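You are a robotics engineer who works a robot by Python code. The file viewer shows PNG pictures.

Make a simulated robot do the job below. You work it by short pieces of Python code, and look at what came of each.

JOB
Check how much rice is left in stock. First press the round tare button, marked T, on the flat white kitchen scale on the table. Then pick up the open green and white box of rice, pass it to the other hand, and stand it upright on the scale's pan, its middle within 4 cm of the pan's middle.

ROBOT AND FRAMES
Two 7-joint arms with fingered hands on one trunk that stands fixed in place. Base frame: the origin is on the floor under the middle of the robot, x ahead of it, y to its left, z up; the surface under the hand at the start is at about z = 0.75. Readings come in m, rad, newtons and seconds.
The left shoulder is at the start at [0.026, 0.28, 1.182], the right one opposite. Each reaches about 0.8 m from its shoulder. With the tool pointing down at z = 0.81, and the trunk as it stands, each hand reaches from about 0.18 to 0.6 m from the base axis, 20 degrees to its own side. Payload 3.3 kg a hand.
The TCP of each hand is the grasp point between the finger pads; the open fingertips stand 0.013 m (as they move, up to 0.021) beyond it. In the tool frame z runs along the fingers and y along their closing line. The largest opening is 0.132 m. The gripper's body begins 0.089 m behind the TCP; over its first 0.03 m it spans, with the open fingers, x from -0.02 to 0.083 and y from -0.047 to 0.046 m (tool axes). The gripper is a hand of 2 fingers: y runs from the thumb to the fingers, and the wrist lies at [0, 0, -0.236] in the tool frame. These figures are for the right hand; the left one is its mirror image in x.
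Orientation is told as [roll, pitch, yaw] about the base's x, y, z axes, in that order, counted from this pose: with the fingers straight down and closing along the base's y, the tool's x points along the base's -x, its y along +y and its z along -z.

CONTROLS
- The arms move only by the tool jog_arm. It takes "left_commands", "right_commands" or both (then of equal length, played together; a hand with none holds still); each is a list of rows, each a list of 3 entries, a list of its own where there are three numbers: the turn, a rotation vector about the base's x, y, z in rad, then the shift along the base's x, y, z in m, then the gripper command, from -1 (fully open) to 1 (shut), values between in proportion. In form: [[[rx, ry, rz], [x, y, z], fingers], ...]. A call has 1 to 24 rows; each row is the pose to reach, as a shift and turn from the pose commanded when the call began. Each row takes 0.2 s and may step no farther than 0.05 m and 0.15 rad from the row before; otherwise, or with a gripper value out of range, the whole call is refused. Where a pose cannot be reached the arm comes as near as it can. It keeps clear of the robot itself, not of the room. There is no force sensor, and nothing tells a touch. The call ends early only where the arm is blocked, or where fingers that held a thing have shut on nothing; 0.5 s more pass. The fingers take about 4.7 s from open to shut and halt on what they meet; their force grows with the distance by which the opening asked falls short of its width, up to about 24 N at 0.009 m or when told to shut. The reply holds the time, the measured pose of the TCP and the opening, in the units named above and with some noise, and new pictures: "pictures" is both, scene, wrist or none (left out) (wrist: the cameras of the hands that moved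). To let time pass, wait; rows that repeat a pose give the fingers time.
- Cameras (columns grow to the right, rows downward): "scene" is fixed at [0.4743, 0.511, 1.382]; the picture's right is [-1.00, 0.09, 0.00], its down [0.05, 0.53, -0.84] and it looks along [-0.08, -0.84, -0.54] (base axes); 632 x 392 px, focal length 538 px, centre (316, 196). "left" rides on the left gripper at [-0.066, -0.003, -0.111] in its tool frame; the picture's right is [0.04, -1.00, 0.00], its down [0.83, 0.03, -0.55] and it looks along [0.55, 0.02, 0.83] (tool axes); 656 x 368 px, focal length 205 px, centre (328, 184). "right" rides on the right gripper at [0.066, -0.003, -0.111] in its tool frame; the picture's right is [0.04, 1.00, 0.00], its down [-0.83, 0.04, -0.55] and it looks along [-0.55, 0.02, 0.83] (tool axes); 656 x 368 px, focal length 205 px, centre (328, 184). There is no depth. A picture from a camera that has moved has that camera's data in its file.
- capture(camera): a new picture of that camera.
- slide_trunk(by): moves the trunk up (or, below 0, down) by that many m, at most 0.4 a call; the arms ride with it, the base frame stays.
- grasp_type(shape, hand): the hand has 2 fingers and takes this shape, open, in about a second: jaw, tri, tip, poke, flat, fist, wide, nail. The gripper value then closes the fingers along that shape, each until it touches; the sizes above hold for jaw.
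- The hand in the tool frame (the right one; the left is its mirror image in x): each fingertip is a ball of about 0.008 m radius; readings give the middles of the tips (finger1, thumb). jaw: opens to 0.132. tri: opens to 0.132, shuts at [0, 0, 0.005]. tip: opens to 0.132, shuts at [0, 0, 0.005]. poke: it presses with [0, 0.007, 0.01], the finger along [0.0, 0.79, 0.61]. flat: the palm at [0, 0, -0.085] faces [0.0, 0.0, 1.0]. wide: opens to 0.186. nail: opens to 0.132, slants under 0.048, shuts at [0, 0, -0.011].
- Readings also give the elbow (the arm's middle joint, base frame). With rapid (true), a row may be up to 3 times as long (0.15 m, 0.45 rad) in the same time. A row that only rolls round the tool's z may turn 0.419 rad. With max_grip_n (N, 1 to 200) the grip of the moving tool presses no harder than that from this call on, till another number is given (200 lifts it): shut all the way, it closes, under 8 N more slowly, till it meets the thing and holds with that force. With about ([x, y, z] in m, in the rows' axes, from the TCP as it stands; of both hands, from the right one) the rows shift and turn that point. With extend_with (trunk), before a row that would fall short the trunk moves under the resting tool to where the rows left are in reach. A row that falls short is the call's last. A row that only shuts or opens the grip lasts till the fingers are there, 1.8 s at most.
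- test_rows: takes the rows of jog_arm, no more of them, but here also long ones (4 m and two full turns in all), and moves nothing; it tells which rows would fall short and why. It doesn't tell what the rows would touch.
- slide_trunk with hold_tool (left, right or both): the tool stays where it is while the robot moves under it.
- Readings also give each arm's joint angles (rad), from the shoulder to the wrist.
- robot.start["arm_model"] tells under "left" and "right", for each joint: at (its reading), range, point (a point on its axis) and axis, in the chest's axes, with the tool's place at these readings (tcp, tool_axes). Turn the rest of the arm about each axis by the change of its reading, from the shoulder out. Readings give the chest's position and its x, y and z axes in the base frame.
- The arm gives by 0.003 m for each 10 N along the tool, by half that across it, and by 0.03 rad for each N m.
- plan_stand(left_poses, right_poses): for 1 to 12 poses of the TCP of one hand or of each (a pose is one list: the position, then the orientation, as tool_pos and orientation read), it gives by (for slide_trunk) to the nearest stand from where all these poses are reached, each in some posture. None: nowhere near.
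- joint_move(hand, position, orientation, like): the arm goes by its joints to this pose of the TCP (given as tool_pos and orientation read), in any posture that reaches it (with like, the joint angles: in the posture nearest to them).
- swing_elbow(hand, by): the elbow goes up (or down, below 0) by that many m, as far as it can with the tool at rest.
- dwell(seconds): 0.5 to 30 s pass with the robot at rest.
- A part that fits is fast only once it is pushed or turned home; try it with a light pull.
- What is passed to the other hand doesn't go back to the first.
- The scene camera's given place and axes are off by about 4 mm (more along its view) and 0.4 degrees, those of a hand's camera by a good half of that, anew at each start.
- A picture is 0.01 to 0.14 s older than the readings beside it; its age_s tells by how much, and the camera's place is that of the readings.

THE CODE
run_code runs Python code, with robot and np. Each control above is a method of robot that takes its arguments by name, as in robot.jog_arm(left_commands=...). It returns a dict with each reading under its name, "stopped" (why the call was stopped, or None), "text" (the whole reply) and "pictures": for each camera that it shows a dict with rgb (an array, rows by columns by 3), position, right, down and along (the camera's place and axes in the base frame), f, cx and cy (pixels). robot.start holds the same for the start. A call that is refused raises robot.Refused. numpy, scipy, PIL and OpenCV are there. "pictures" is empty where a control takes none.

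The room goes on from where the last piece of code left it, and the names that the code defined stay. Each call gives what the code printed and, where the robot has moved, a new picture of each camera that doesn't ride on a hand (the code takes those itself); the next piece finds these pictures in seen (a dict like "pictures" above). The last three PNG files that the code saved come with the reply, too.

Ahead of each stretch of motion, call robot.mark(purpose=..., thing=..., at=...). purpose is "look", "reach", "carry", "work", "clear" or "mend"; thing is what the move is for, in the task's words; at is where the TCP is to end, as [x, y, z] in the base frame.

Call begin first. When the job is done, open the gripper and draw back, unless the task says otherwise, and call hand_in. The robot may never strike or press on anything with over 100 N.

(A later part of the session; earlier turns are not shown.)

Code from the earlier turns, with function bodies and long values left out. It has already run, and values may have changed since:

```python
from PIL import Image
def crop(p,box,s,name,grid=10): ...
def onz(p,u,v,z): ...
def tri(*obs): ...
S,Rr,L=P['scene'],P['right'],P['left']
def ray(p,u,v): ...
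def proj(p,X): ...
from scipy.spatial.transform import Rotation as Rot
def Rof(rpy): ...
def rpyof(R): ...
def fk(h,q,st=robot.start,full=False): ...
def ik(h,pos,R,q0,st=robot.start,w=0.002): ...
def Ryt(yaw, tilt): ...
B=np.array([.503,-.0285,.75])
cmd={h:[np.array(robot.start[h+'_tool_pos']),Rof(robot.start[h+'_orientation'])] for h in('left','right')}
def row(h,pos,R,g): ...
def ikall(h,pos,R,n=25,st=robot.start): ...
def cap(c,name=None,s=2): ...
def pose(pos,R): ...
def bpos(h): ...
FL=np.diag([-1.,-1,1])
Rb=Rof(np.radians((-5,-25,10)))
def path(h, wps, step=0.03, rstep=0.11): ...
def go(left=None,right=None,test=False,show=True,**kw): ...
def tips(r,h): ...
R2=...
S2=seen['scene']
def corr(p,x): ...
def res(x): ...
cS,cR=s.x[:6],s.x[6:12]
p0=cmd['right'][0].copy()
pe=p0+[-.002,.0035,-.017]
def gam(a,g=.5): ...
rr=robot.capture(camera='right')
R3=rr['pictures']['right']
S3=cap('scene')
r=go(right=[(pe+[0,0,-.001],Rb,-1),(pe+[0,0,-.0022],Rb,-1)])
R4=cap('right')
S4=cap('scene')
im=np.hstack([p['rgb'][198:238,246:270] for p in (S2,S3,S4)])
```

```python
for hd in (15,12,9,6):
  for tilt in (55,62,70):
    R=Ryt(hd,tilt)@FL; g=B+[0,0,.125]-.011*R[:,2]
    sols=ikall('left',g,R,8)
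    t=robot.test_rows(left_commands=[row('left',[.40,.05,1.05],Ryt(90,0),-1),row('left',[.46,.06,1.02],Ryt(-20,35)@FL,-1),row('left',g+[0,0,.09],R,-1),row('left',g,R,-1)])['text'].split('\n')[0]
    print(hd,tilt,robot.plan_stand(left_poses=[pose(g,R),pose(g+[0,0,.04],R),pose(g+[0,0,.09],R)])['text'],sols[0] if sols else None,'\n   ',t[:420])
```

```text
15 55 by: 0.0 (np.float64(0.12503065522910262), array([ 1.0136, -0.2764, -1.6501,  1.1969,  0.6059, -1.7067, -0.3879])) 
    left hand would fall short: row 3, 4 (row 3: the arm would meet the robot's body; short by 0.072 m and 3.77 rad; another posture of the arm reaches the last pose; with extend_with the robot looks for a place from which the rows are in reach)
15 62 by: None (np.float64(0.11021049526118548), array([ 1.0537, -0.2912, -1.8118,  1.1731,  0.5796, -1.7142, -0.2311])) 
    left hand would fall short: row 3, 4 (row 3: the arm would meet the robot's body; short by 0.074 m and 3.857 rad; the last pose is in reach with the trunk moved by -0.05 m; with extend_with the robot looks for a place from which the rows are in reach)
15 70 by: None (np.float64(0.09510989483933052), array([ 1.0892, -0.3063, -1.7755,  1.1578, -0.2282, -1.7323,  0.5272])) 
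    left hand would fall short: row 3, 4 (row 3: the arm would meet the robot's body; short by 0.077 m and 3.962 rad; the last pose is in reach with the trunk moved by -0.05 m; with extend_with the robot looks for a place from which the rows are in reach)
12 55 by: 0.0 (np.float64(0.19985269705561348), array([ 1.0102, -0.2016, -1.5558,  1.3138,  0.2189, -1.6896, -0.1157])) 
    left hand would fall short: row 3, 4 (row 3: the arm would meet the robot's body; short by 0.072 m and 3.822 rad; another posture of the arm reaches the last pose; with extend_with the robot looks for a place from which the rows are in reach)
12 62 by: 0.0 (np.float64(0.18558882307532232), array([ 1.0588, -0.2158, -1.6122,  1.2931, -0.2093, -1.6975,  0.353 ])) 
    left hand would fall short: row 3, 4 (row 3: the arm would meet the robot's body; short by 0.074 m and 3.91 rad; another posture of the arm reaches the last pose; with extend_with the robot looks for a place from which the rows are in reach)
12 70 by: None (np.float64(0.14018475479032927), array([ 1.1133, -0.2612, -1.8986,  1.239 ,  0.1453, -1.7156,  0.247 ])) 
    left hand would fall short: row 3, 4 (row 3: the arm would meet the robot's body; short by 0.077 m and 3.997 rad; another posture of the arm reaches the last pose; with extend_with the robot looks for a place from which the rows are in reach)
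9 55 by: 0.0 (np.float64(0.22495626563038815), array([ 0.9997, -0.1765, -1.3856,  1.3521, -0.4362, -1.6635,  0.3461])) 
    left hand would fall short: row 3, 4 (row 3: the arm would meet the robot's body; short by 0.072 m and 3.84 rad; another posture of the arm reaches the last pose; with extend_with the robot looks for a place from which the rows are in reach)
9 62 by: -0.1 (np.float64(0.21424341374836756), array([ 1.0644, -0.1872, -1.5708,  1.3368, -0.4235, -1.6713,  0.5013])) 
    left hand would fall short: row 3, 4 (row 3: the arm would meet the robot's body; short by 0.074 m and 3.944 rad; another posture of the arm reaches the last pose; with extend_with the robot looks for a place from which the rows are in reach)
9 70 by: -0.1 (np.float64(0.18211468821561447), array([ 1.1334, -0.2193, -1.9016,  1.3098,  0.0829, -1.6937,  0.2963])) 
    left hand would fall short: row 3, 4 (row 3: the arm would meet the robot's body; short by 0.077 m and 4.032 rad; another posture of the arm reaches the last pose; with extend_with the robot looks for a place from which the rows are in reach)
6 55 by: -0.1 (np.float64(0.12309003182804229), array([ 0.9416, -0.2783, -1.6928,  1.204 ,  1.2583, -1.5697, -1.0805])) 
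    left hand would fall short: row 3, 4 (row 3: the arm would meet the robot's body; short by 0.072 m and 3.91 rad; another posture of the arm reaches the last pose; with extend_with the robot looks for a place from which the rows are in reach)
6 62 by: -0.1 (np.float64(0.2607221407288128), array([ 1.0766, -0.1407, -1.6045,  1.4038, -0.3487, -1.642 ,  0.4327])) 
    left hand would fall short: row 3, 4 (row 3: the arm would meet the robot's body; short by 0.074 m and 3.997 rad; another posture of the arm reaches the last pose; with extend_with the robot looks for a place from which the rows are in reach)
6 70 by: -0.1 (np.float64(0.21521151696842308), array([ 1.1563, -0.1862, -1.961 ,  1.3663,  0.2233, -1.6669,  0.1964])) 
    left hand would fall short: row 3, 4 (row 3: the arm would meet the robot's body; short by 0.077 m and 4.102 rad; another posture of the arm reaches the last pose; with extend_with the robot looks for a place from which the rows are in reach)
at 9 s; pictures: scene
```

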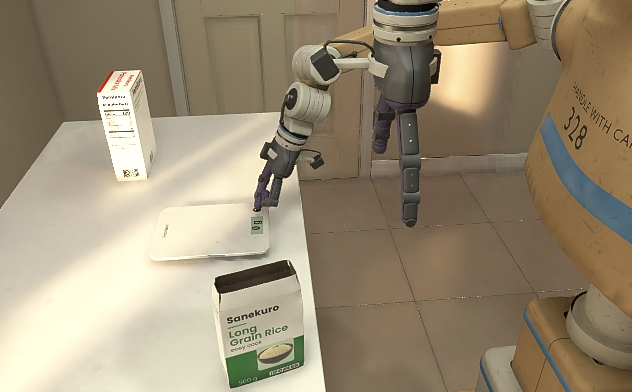

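```python
RW=Ryt(85,72);pw=np.array([.46,-.27,.95]);p0=cmd['right'][0].copy()
def bez(P_,s):
    P_=[np.array(p,float) for p in P_]
    while len(P_)>1: P_=[a+(b-a)*s for a,b in zip(P_,P_[1:])]
    return P_[0]
def sl(Ra,Rb_,s): return Rot.from_rotvec(Rot.from_matrix(Rb_@Ra.T).as_rotvec()*s).as_matrix()@Ra
pp=[(p0+[0,0,.012],Rb,-1),(p0+[0,0,.032],Rb,-1)]
n=13
pp+=[(bez([p0+[0,0,.032],p0+[0,0,.16],pw],i/n),sl(Rb,RW,i/n),-1) for i in range(1,n+1)]
t=go(right=pp,test=True)
if 'every row is in reach' in t:
    robot.mark(purpose='clear',thing='tare button',at=pw.tolist())
    r=go(right=pp,show=False);print(r['stopped'])
    r=robot.grasp_type(shape='jaw',hand='right');print(r['text'])
    R5=cap('right','a.png');crop(cap('scene'),(140,190,285,270),8,'b.png')
```

```text
every row is in reach
right fingertips at the last pose, as now bent (base frame): [[0.446, -0.3, 0.96], [0.459, -0.266, 0.949]]
None
time: 13.9
left_tool_pos: [0.3469, 0.0096, 1.0858]
left_orientation: [0.0, 0.002, -0.001]
left_gripper_width: 0.1322
left_shape: jaw
left_fingertips: [[-0.0001, 0.0741, 0.0048], [0.0001, -0.0741, 0.0049]]
left_joint angles: [2.349, -0.187, -1.756, 1.3, -1.466, 0.792, -1.681]
left_elbow: [0.2344, 0.1993, 1.367]
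right_tool_pos: [0.4598, -0.2714, 0.9488]
right_orientation: [0.016, -1.257, 1.464]
right_gripper_width: 0.1312
right_shape: jaw
right_fingertips: [[0.0006, 0.0728, 0.0062], [-0.0002, -0.0729, 0.0054]]
right_joint angles: [1.304, 0.967, -1.461, 1.115, -0.887, 1.112, -1.056]
right_elbow: [0.207, -0.5043, 1.1289]
trunk travel left (down, up): [-0.463, 0.298]
chest position: [0.0105, -0.0025, 1.1797]
chest axes: [[0.9994, 0.0001, -0.0334], [0.0, 1.0, 0.0023], [0.0334, -0.0023, 0.9994]]
at 14 s; pictures: scene, a.png, b.png
```

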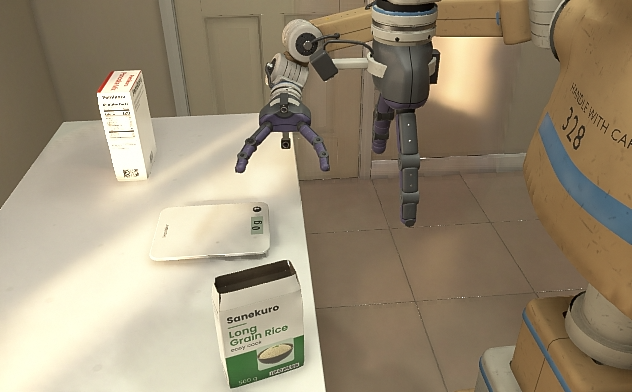

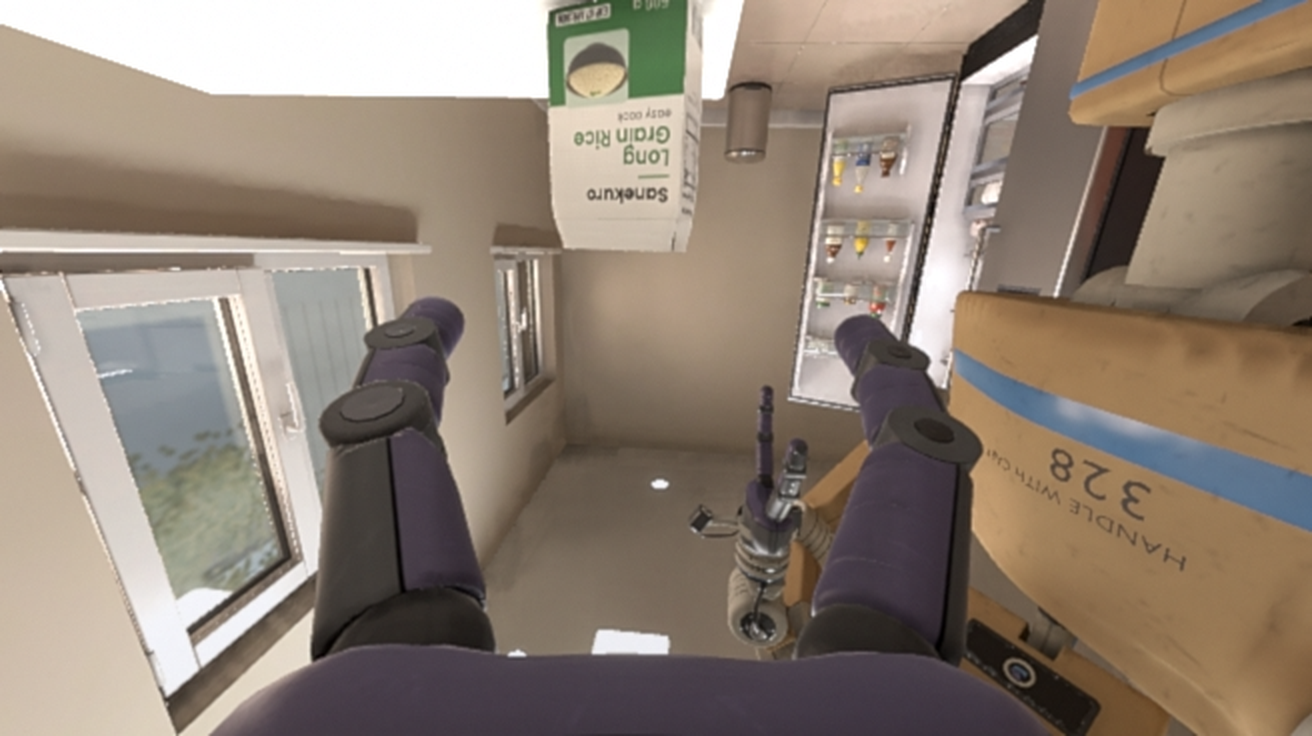

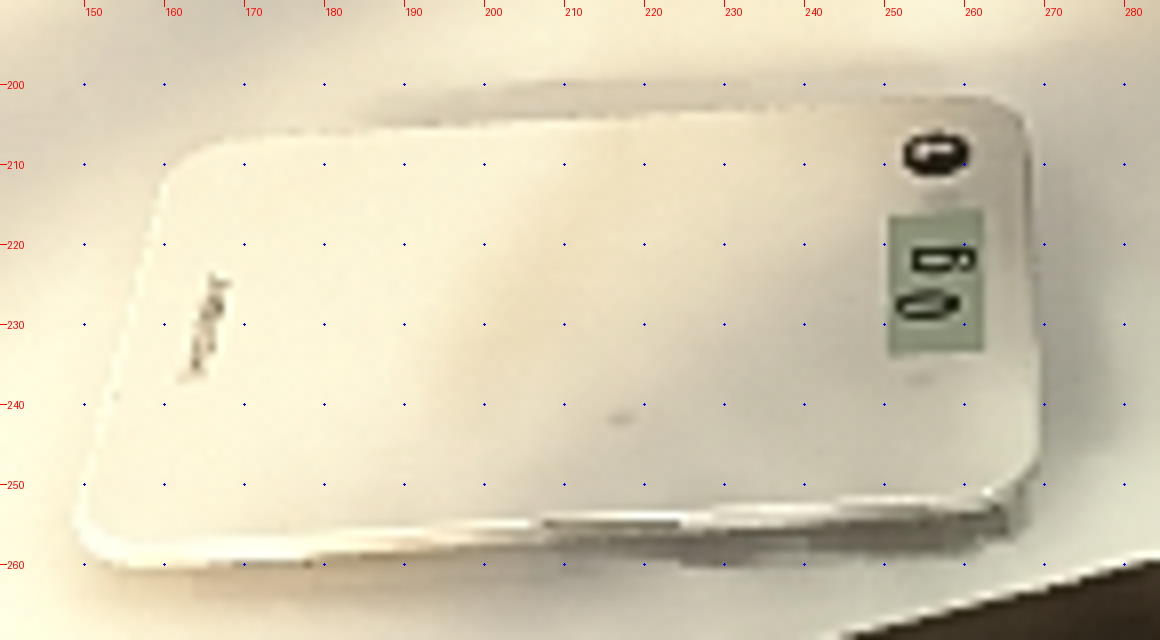

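```python
Sc=corr(S,cS);Rc=corr(Rr,cR)
cs=np.array([onz(Sc,229.5,388,.75),onz(Sc,303.5,365,.75),onz(Rc,514,135,.75),onz(Rc,501,182,.75)]);print(cs,cs.mean(0))
B=np.array([.502,-.0295,.75])
RG=Ryt(12,58)@FL; G=B+[0,0,.125]-.011*RG[:,2];print(G)
qg,e=ik('left',G,RG,np.array([1.03,-.2,-1.56,1.3,0,-1.69,.1]));print(qg,e)
qp,e=ik('left',G+[0,0,.11],RG,qg);print(qp,e)
qL=np.array(r['left_joint angles'])
for s_ in np.linspace(0,1,11):
    p,Rt,pts=fk('left',qL+(qp-qL)*s_,full=True);print(round(s_,1),p,'cam',p+Rt@[-.083,0,-.1],'tips z',(p+Rt@[0,.074,.005])[2].round(3),(p+Rt@[0,-.074,.005])[2].round(3),pts[3])
print(robot.plan_stand(left_poses=[pose(G+[0,0,z],RG) for z in (0,.04,.08,.11)])['text'])
```

```text
[[ 0.5491  0.0069  0.75  ]
 [ 0.4429 -0.0242  0.75  ]
 [ 0.4554 -0.0701  0.75  ]
 [ 0.5587 -0.04    0.75  ]] [ 0.5015 -0.0318  0.75  ]
[ 0.4929 -0.0314  0.8808]
[ 1.0308 -0.2032 -1.5737  1.3139  0.0041 -1.6942  0.1106] 7.323654504655195e-07
[ 1.1175 -0.2207 -1.3247  1.4916 -0.0375 -1.8984 -0.0943] 1.1981589083138095e-05
0.0 [0.3423 0.0119 1.088 ] cam [0.425  0.0122 1.1883] tips z 1.083 1.083 [0.2349 0.1987 1.3678]
0.1 [ 0.3805 -0.033   1.0565] cam [ 0.4486 -0.0169  1.166 ] tips z 1.042 1.061 [0.2554 0.1976 1.3414]
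0.2 [ 0.4086 -0.0881  1.0379] cam [ 0.4628 -0.0457  1.1482] tips z 1.01 1.057 [0.2727 0.1965 1.3129]
0.3 [ 0.429  -0.143   1.0347] cam [ 0.4691 -0.0689  1.1336] tips z 0.99 1.071 [0.2864 0.1955 1.2826]
0.4 [ 0.4462 -0.1874  1.0454] cam [ 0.4695 -0.0833  1.1197] tips z 0.987 1.097 [0.2964 0.1945 1.2509]
0.5 [ 0.4645 -0.2125  1.0638] cam [ 0.4652 -0.0888  1.1035] tips z 0.998 1.125 [0.3025 0.1936 1.2182]
0.6 [ 0.4855 -0.2136  1.0807] cam [ 0.4563 -0.087   1.083 ] tips z 1.016 1.142 [0.3048 0.1927 1.1851]
0.7 [ 0.5065 -0.1903  1.086 ] cam [ 0.4423 -0.0808  1.058 ] tips z 1.033 1.137 [0.3032 0.1919 1.1521]
0.8 [ 0.5207 -0.1467  1.0727] cam [ 0.4226 -0.073   1.0298] tips z 1.037 1.105 [0.2977 0.1911 1.1194]
0.9 [ 0.5188 -0.0906  1.0392] cam [ 0.3973 -0.0652  1.0008] tips z 1.023 1.052 [0.2883 0.1904 1.0877]
1.0 [ 0.4929 -0.0314  0.9908] cam [ 0.3669 -0.0582  0.9734] tips z 0.988 0.988 [0.2753 0.1897 1.0573]
by: 0.0
at 14 s; pictures: scene
```

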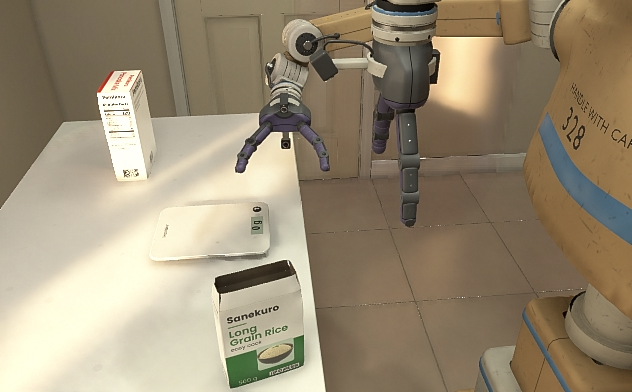

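```python
def handpts(p,R,sg):
    pts=[[0,s*y,z] for s in(-1,1) for y,z in((.074,.005),(.062,-.025),(.05,-.055),(.035,-.09))]+[[sg*.07,0,-.11],[0,0,-.11],[0,0,-.16]]
    return p+np.array(pts)@R.T
RP=handpts(*cmd['right'],1)
dm=min(np.linalg.norm(handpts(*fk('left',qL+(qp-qL)*s_),-1)[:,None]-RP[None],axis=2).min() for s_ in np.linspace(0,1,41));print(dm)
B=np.array([.502,-.030,.75]);G=B+[0,0,.125]-.011*RG[:,2]
if dm>.06:
    robot.mark(purpose='reach',thing='box of rice',at=G.tolist())
    try:
        r=robot.joint_move(hand='left',position=(G+[0,0,.10]).tolist(),orientation=rpyof(RG).tolist(),like=qp.tolist()); print(r['text'])
        cmd['left']=[G+[0,0,.10],RG]
        L1=cap('left','a.png');R6=cap('right','b.png')
    except robot.Refused as ex: print('refused',ex)
```

```text
0.09236716272492623
time: 17.7
left_tool_pos: [0.493, -0.0322, 0.981]
left_orientation: [0.003, 1.01, -2.929]
left_gripper_width: 0.1322
left_shape: jaw
left_fingertips: [[-0.0001, 0.0741, 0.0048], [0.0001, -0.0742, 0.0053]]
left_joint angles: [1.108, -0.206, -1.356, 1.51, -0.024, -1.895, -0.073]
left_elbow: [0.2758, 0.1927, 1.0562]
right_tool_pos: [0.4608, -0.2715, 0.9497]
right_orientation: [0.016, -1.257, 1.464]
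right_gripper_width: 0.1313
right_shape: jaw
right_fingertips: [[0.0008, 0.0732, 0.0049], [0.0, -0.0736, 0.0045]]
right_joint angles: [1.3, 0.963, -1.461, 1.112, -0.885, 1.112, -1.058]
right_elbow: [0.2088, -0.5054, 1.1298]
trunk travel left (down, up): [-0.463, 0.298]
chest position: [0.0099, -0.0034, 1.1815]
chest axes: [[0.9995, 0.0001, -0.033], [0.0, 1.0, 0.0024], [0.033, -0.0024, 0.9995]]
at 18 s; pictures: scene, a.png, b.png
```

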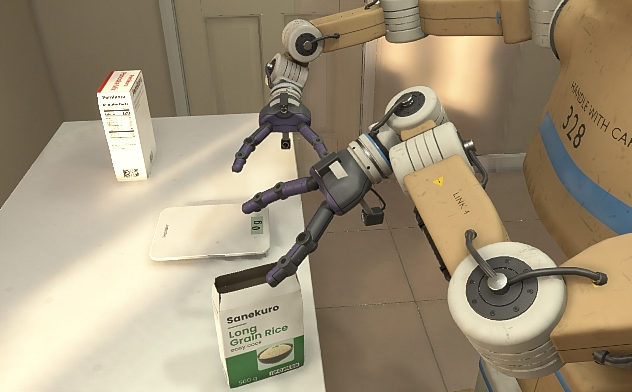

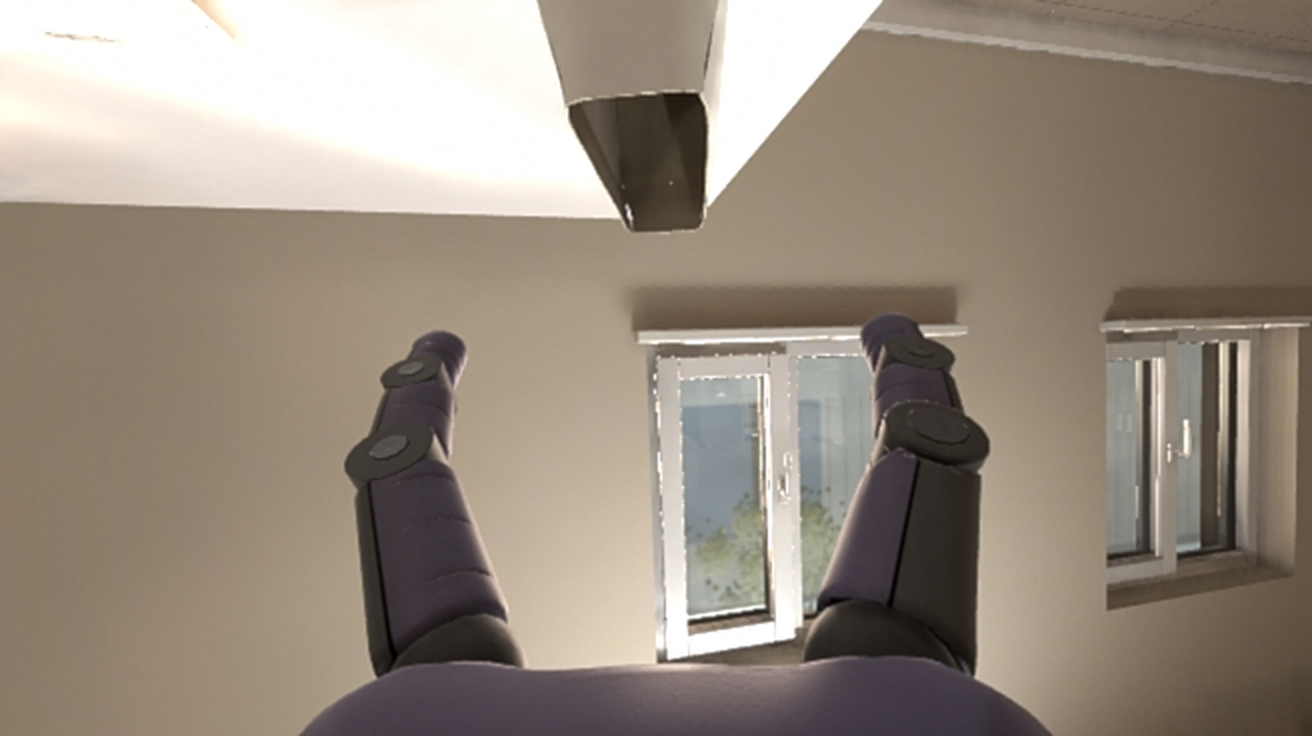

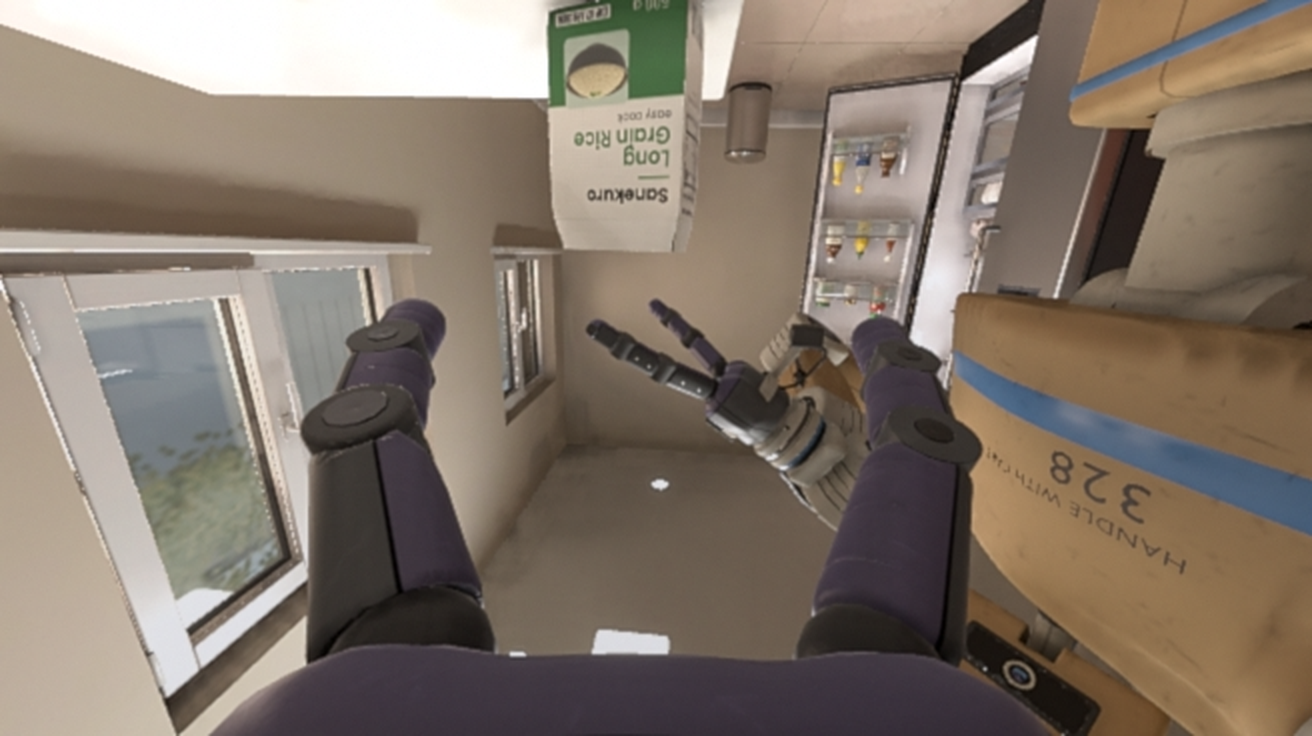

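```python
c=np.array([onz(L1,*q,.919) for q in [(283.5,52.5),(352,46),(351.5,114.5),(316,115.5)]]);print(c,c.mean(0))
d=(c[2]+c[3]-c[0]-c[1]);print(np.degrees(np.arctan2(d[1],d[0])))
print(proj(L1,tips(r,'left')))
for hd in (15,14,13,12):
    R=Ryt(hd,58)@FL;g=B+[0,0,.125]-.011*R[:,2]
    RH=Ryt(-95,58)@FL;H=np.array([.48,-.07,.75+.05+.125])-.011*RH[:,2]
    print(hd);go(left=[(g,R,-.5),(g+[0,0,.04],R,-.5),(H,RH,-.5)],test=True)
```

```text
[[ 0.4752 -0.0566  0.919 ]
 [ 0.4653 -0.0228  0.919 ]
 [ 0.5727  0.0105  0.919 ]
 [ 0.5792 -0.026   0.919 ]] [ 0.5231 -0.0237  0.919 ]
16.83682218209406
[[215.0602 172.3608]
 [442.2034 164.4434]]
15
every row is in reach
left fingertips at the last pose, as now bent (base frame): [[0.407, -0.059, 0.928], [0.554, -0.071, 0.928]]
14
every row is in reach
left fingertips at the last pose, as now bent (base frame): [[0.407, -0.059, 0.928], [0.554, -0.071, 0.928]]
13
every row is in reach
left fingertips at the last pose, as now bent (base frame): [[0.407, -0.059, 0.928], [0.554, -0.071, 0.928]]
12
every row is in reach
left fingertips at the last pose, as now bent (base frame): [[0.407, -0.059, 0.928], [0.554, -0.071, 0.928]]
at 18 s; pictures: scene
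```

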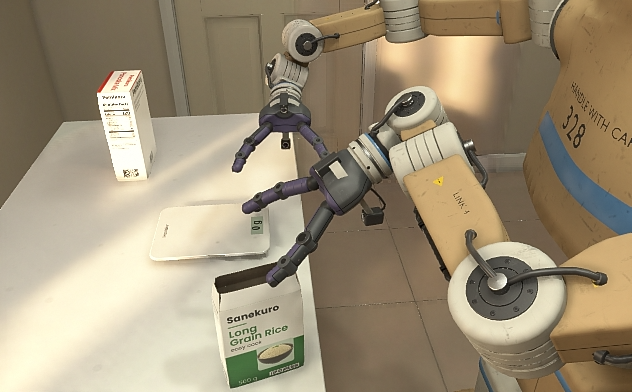

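```python
B=np.array([.5025,-.030,.75]);RG2=Ryt(14.5,58)@FL;G=B+[0,0,.125]-.011*RG2[:,2]
p0=cmd['left'][0].copy()
ss=[.08,.22,.38,.54,.70,.84,.94,1]
pp=[(p0+(G-p0)*s_,sl(RG,RG2,s_),-1+.75*(i+1)/8) for i,s_ in enumerate(ss)]
t=go(left=pp,test=True)
if 'every row is in reach' in t:
    robot.mark(purpose='reach',thing='box of rice',at=G.tolist())
    r=go(left=pp);print(tips(r,'left'))
    L2=cap('left','a.png');R7=cap('right');crop(R7,(250,0,430,150),6,'b.png');print(proj(corr(R7,cR),tips(r,'left')))
```

```text
every row is in reach
left fingertips at the last pose, as now bent (base frame): [[0.516, -0.103, 0.878], [0.479, 0.04, 0.878]]
time: 19.8
left_tool_pos: [0.4935, -0.0329, 0.8808]
left_orientation: [-0.001, 1.014, -2.889]
left_gripper_width: 0.0839
left_shape: jaw
left_fingertips: [[0.0001, 0.0488, 0.0071], [0.0001, -0.051, 0.0047]]
left_joint angles: [1.03, -0.227, -1.581, 1.285, 0.024, -1.724, 0.124]
left_elbow: [0.2591, 0.1839, 1.0326]
right_tool_pos: [0.4608, -0.2716, 0.9497]
right_orientation: [0.016, -1.257, 1.464]
right_gripper_width: 0.1313
right_shape: jaw
right_fingertips: [[0.0008, 0.0732, 0.0049], [0.0, -0.0736, 0.0045]]
right_joint angles: [1.3, 0.963, -1.461, 1.112, -0.885, 1.11, -1.058]
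right_elbow: [0.2088, -0.5054, 1.1298]
left joints allow a turn about the tool's z of: [0.698, -0.698]
trunk travel left (down, up): [-0.463, 0.298]
chest position: [0.0099, -0.0035, 1.1815]
chest axes: [[0.9995, 0.0001, -0.0329], [0.0, 1.0, 0.0024], [0.0329, -0.0024, 0.9995]] 
stopped None
[[ 0.5116 -0.0786  0.8771]
 [ 0.4846  0.0175  0.8784]]
[[303.8713  91.9288]
 [327.8718 101.1418]]
at 20 s; pictures: scene, a.png, b.png
```

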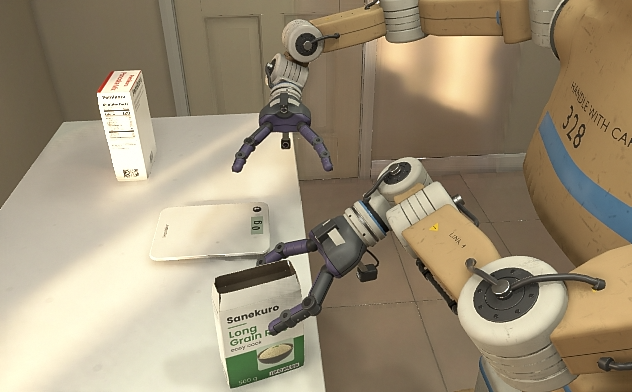

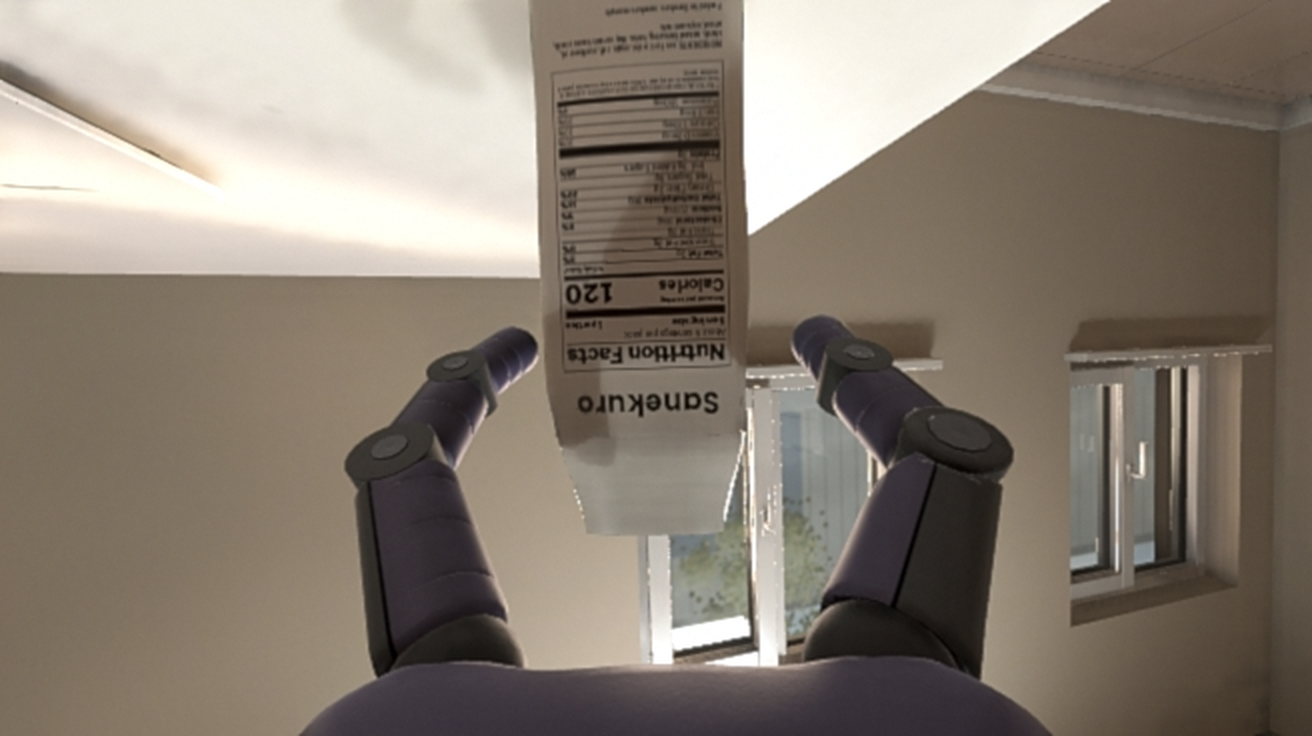

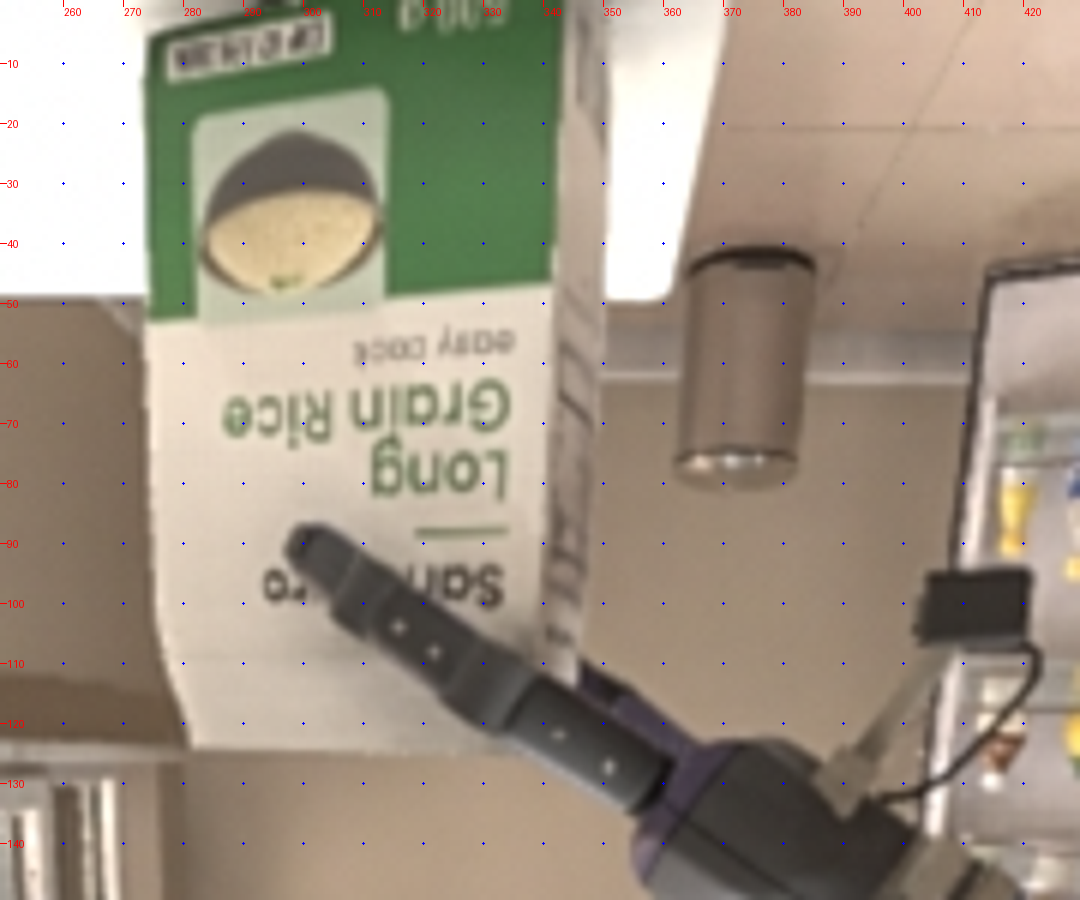

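```python
fw=np.array([np.cos(np.radians(14.5)),np.sin(np.radians(14.5)),0])
G2=G+.003*fw+.0015*RG2[:,1]+[0,0,-.001]
print(RG2[:,1])
robot.mark(purpose='reach',thing='box of rice',at=G2.tolist())
r=go(left=[((G+G2)/2,RG2,-.1),(G2,RG2,.05),(G2,RG2,1)],max_grip_n=15);print(tips(r,'left'))
L3=cap('left','a.png');R8=cap('right');crop(R8,(250,0,430,150),6,'b.png');crop(cap('scene'),(195,245,325,392),7,'c.png')
```

```text
[ 0.2504 -0.9681  0.    ]
time: 21.9
left_tool_pos: [0.4969, -0.0333, 0.8802]
left_orientation: [0.0, 1.013, -2.89]
left_gripper_width: 0.0417
left_shape: jaw
left_fingertips: [[-0.0002, 0.028, 0.0047], [0.001, -0.0301, 0.0053]]
left_joint angles: [1.03, -0.234, -1.578, 1.265, 0.023, -1.712, 0.122]
left_elbow: [0.2583, 0.1865, 1.0322]
right_tool_pos: [0.4609, -0.2715, 0.9497]
right_orientation: [0.016, -1.257, 1.464]
right_gripper_width: 0.1313
right_shape: jaw
right_fingertips: [[0.0008, 0.0732, 0.0049], [0.0, -0.0736, 0.0045]]
right_joint angles: [1.3, 0.963, -1.461, 1.112, -0.885, 1.11, -1.058]
right_elbow: [0.2088, -0.5054, 1.1298]
left joints allow a turn about the tool's z of: [0.698, -0.524]
trunk travel left (down, up): [-0.463, 0.298]
chest position: [0.01, -0.0035, 1.1815]
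chest axes: [[0.9995, 0.0001, -0.033], [0.0, 1.0, 0.0025], [0.033, -0.0025, 0.9995]] 
stopped None
[[ 0.5076 -0.0595  0.8775]
 [ 0.4943 -0.0029  0.8782]]
at 22 s; pictures: scene, a.png, b.png, c.png
```

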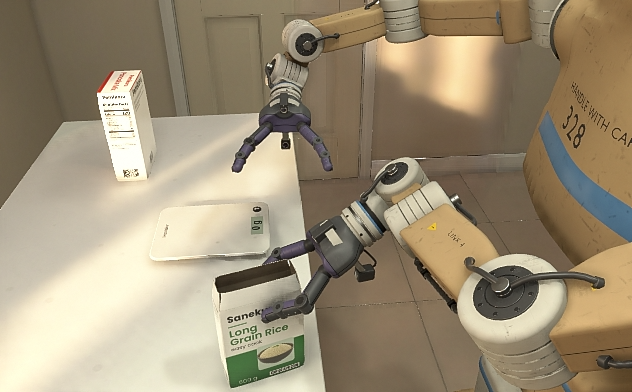

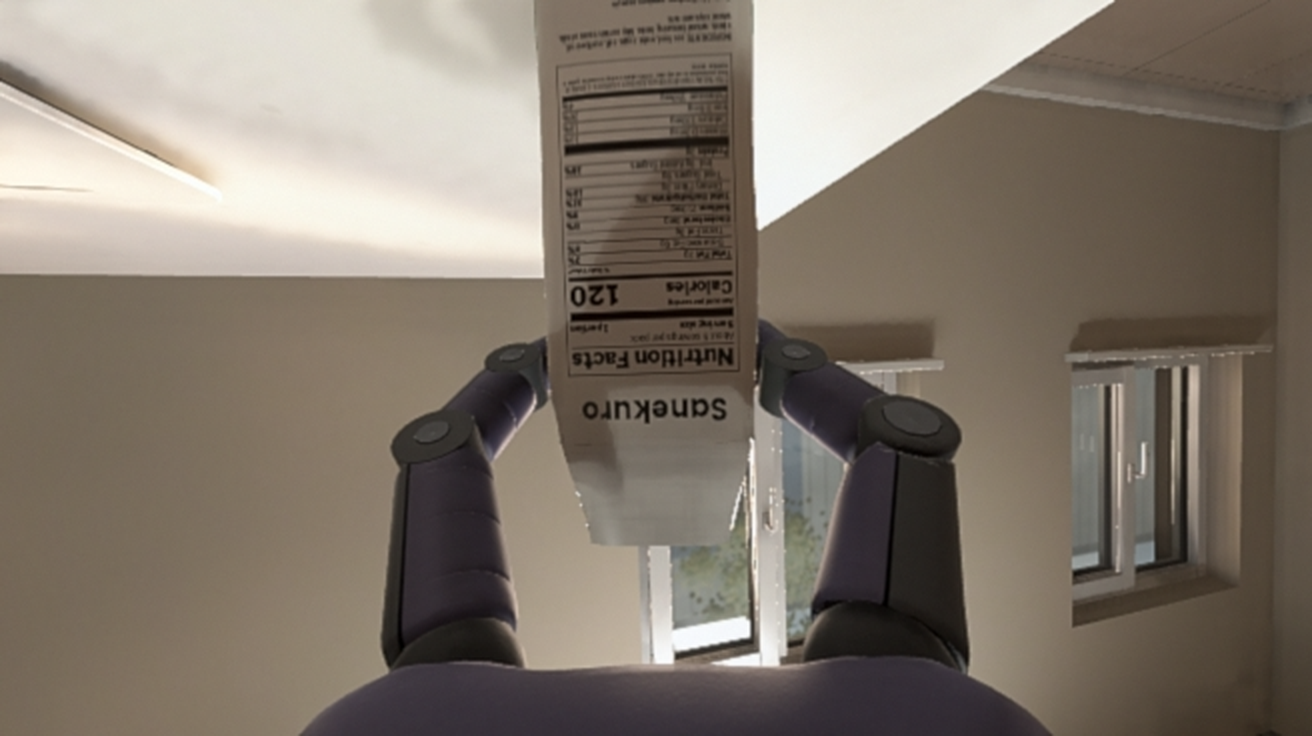

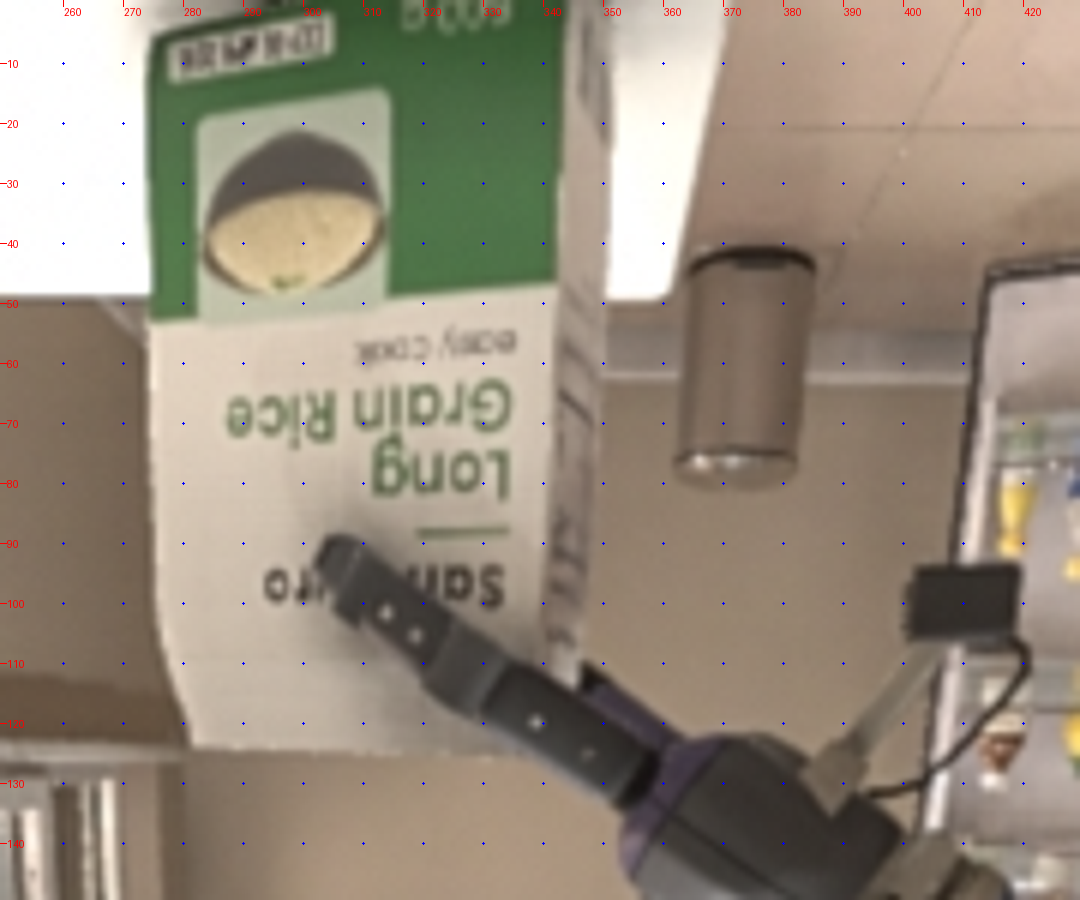

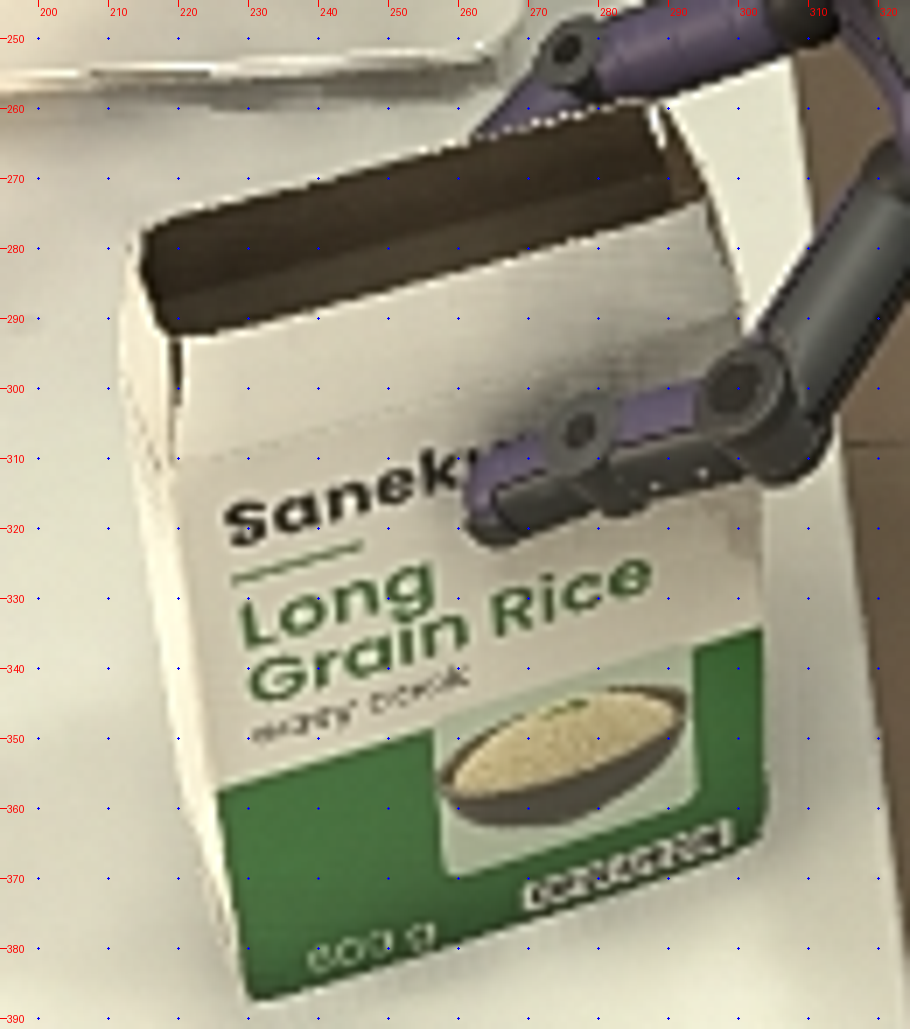

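```python
RH=Ryt(-95,58)@FL;HC=np.array([.48,-.07,.80]);H=HC+[0,0,.128]-.005*RH[:,2]
robot.mark(purpose='carry',thing='box of rice',at=H.tolist())
r=go(left=[(G2+[0,0,z],RG2,1) for z in (.004,.011,.02,.028)])
L4=cap('left','a.png');R9=cap('right');crop(R9,(250,0,430,170),6,'b.png')
```

```text
time: 23.1
left_tool_pos: [0.4965, -0.0325, 0.9072]
left_orientation: [0.0, 1.013, -2.892]
left_gripper_width: 0.0417
left_shape: jaw
left_fingertips: [[-0.0002, 0.028, 0.0047], [0.001, -0.0301, 0.0053]]
left_joint angles: [1.054, -0.225, -1.517, 1.333, 0.005, -1.772, 0.08]
left_elbow: [0.264, 0.1861, 1.0376]
right_tool_pos: [0.4608, -0.2716, 0.9496]
right_orientation: [0.016, -1.257, 1.464]
right_gripper_width: 0.1313
right_shape: jaw
right_fingertips: [[0.0008, 0.0732, 0.0049], [0.0, -0.0736, 0.0045]]
right_joint angles: [1.3, 0.963, -1.461, 1.112, -0.885, 1.112, -1.058]
right_elbow: [0.2088, -0.5054, 1.1298]
left joints allow a turn about the tool's z of: [0.873, -1.047]
trunk travel left (down, up): [-0.463, 0.298]
chest position: [0.01, -0.0035, 1.1815]
chest axes: [[0.9995, 0.0001, -0.033], [0.0, 1.0, 0.0025], [0.033, -0.0025, 0.9995]] 
stopped None
at 23 s; pictures: scene, a.png, b.png
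```

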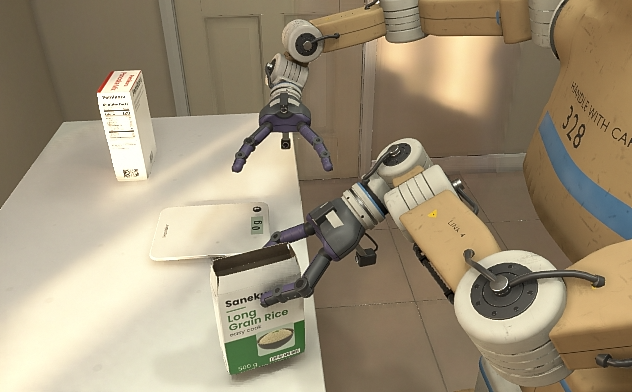

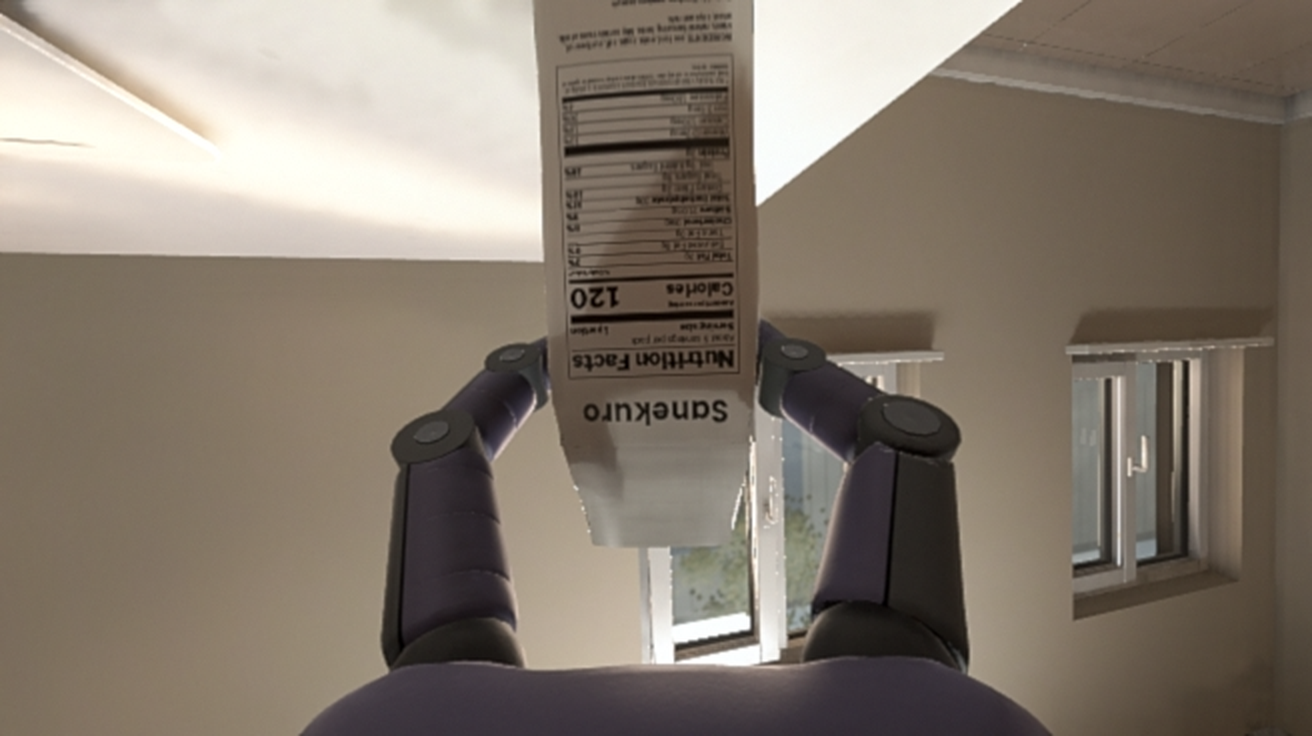

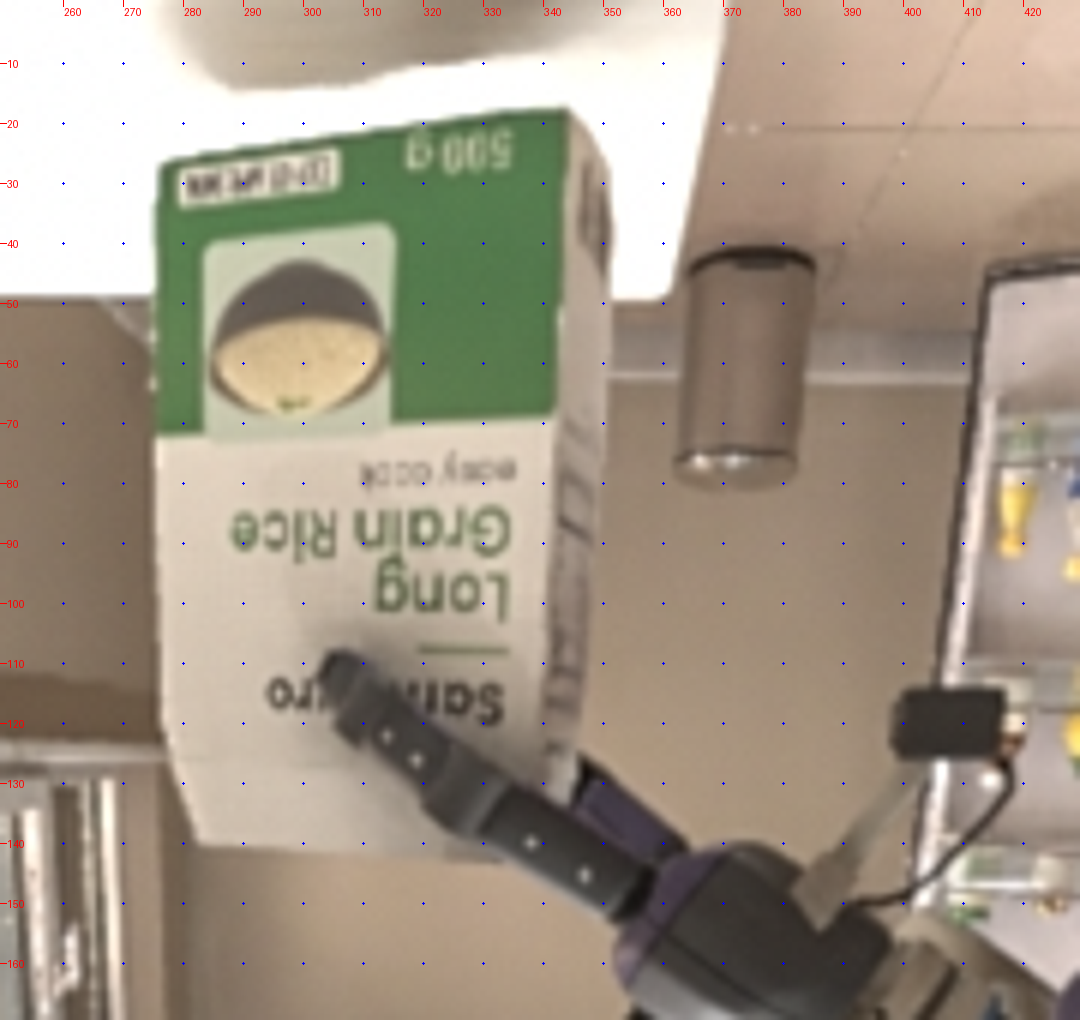

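```python
def ease(n,a=.22):
    t=(np.arange(n)+.5)/n;v=np.minimum(1,np.minimum(t,1-t)/a);return np.cumsum(v)/v.sum()
RT=Ryt(86,72);T=HC+[0,0,.088]-.005*RT[:,2];hw=np.array([np.cos(np.radians(86)),np.sin(np.radians(86)),0])
Tpre=T-.09*hw
n=20;E=ease(n)
pl0,Rl0=cmd['left'];pr0,Rr0=cmd['right']
pl=[(bez([pl0,pl0+[0,0,.022],H],s_),sl(Rl0,RH,s_),1) for s_ in E]
pr=[(bez([pr0,Tpre-.05*hw,Tpre],s_),sl(Rr0,RT,s_),-1+.7*s_) for s_ in E]
t=go(left=pl,right=pr,test=True)
if 'every row is in reach' in t:
    robot.mark(purpose='carry',thing='box of rice',at=H.tolist())
    r=go(left=pl,right=pr);print(tips(r,'left'),tips(r,'right'))
    L5=cap('left','a.png');R10=cap('right','b.png')
```

```text
every row is in reach
left fingertips at the last pose, as now bent (base frame): [[0.452, -0.068, 0.928], [0.51, -0.073, 0.928]]
right fingertips at the last pose, as now bent (base frame): [[0.4, -0.155, 0.888], [0.548, -0.165, 0.888]]
time: 28.3
left_tool_pos: [0.4799, -0.066, 0.9294]
left_orientation: [0.01, 1.012, 1.491]
left_gripper_width: 0.0415
left_shape: jaw
left_fingertips: [[-0.0002, 0.028, 0.0047], [0.001, -0.0301, 0.0053]]
left_joint angles: [1.306, 0.077, -1.122, 0.798, -1.131, 0.37, -1.019]
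left_elbow: [0.3082, 0.2771, 1.1069]
right_tool_pos: [0.4738, -0.165, 0.8907]
right_orientation: [-0.004, -1.259, 1.501]
right_gripper_width: 0.0854
right_shape: jaw
right_fingertips: [[0.0004, 0.0502, 0.0058], [0.0, -0.052, 0.0049]]
right_joint angles: [1.108, 0.749, -1.339, 1.126, -0.733, 0.885, -0.99]
right_elbow: [0.2349, -0.4569, 1.0791]
left joints allow a turn about the tool's z of: [3.316, -4.712]
right joints allow a turn about the tool's z of: [4.538, -3.142]
trunk travel left (down, up): [-0.463, 0.298]
chest position: [0.0112, -0.0014, 1.1827]
chest axes: [[0.9994, 0.0, -0.0337], [0.0, 1.0, 0.0012], [0.0337, -0.0012, 0.9994]] 
stopped None
[[ 0.4517 -0.0674  0.9269]
 [ 0.5094 -0.0737  0.9273]] [[ 0.4241 -0.1559  0.8885]
 [ 0.526  -0.1642  0.8893]]
at 28 s; pictures: scene, a.png, b.png
```

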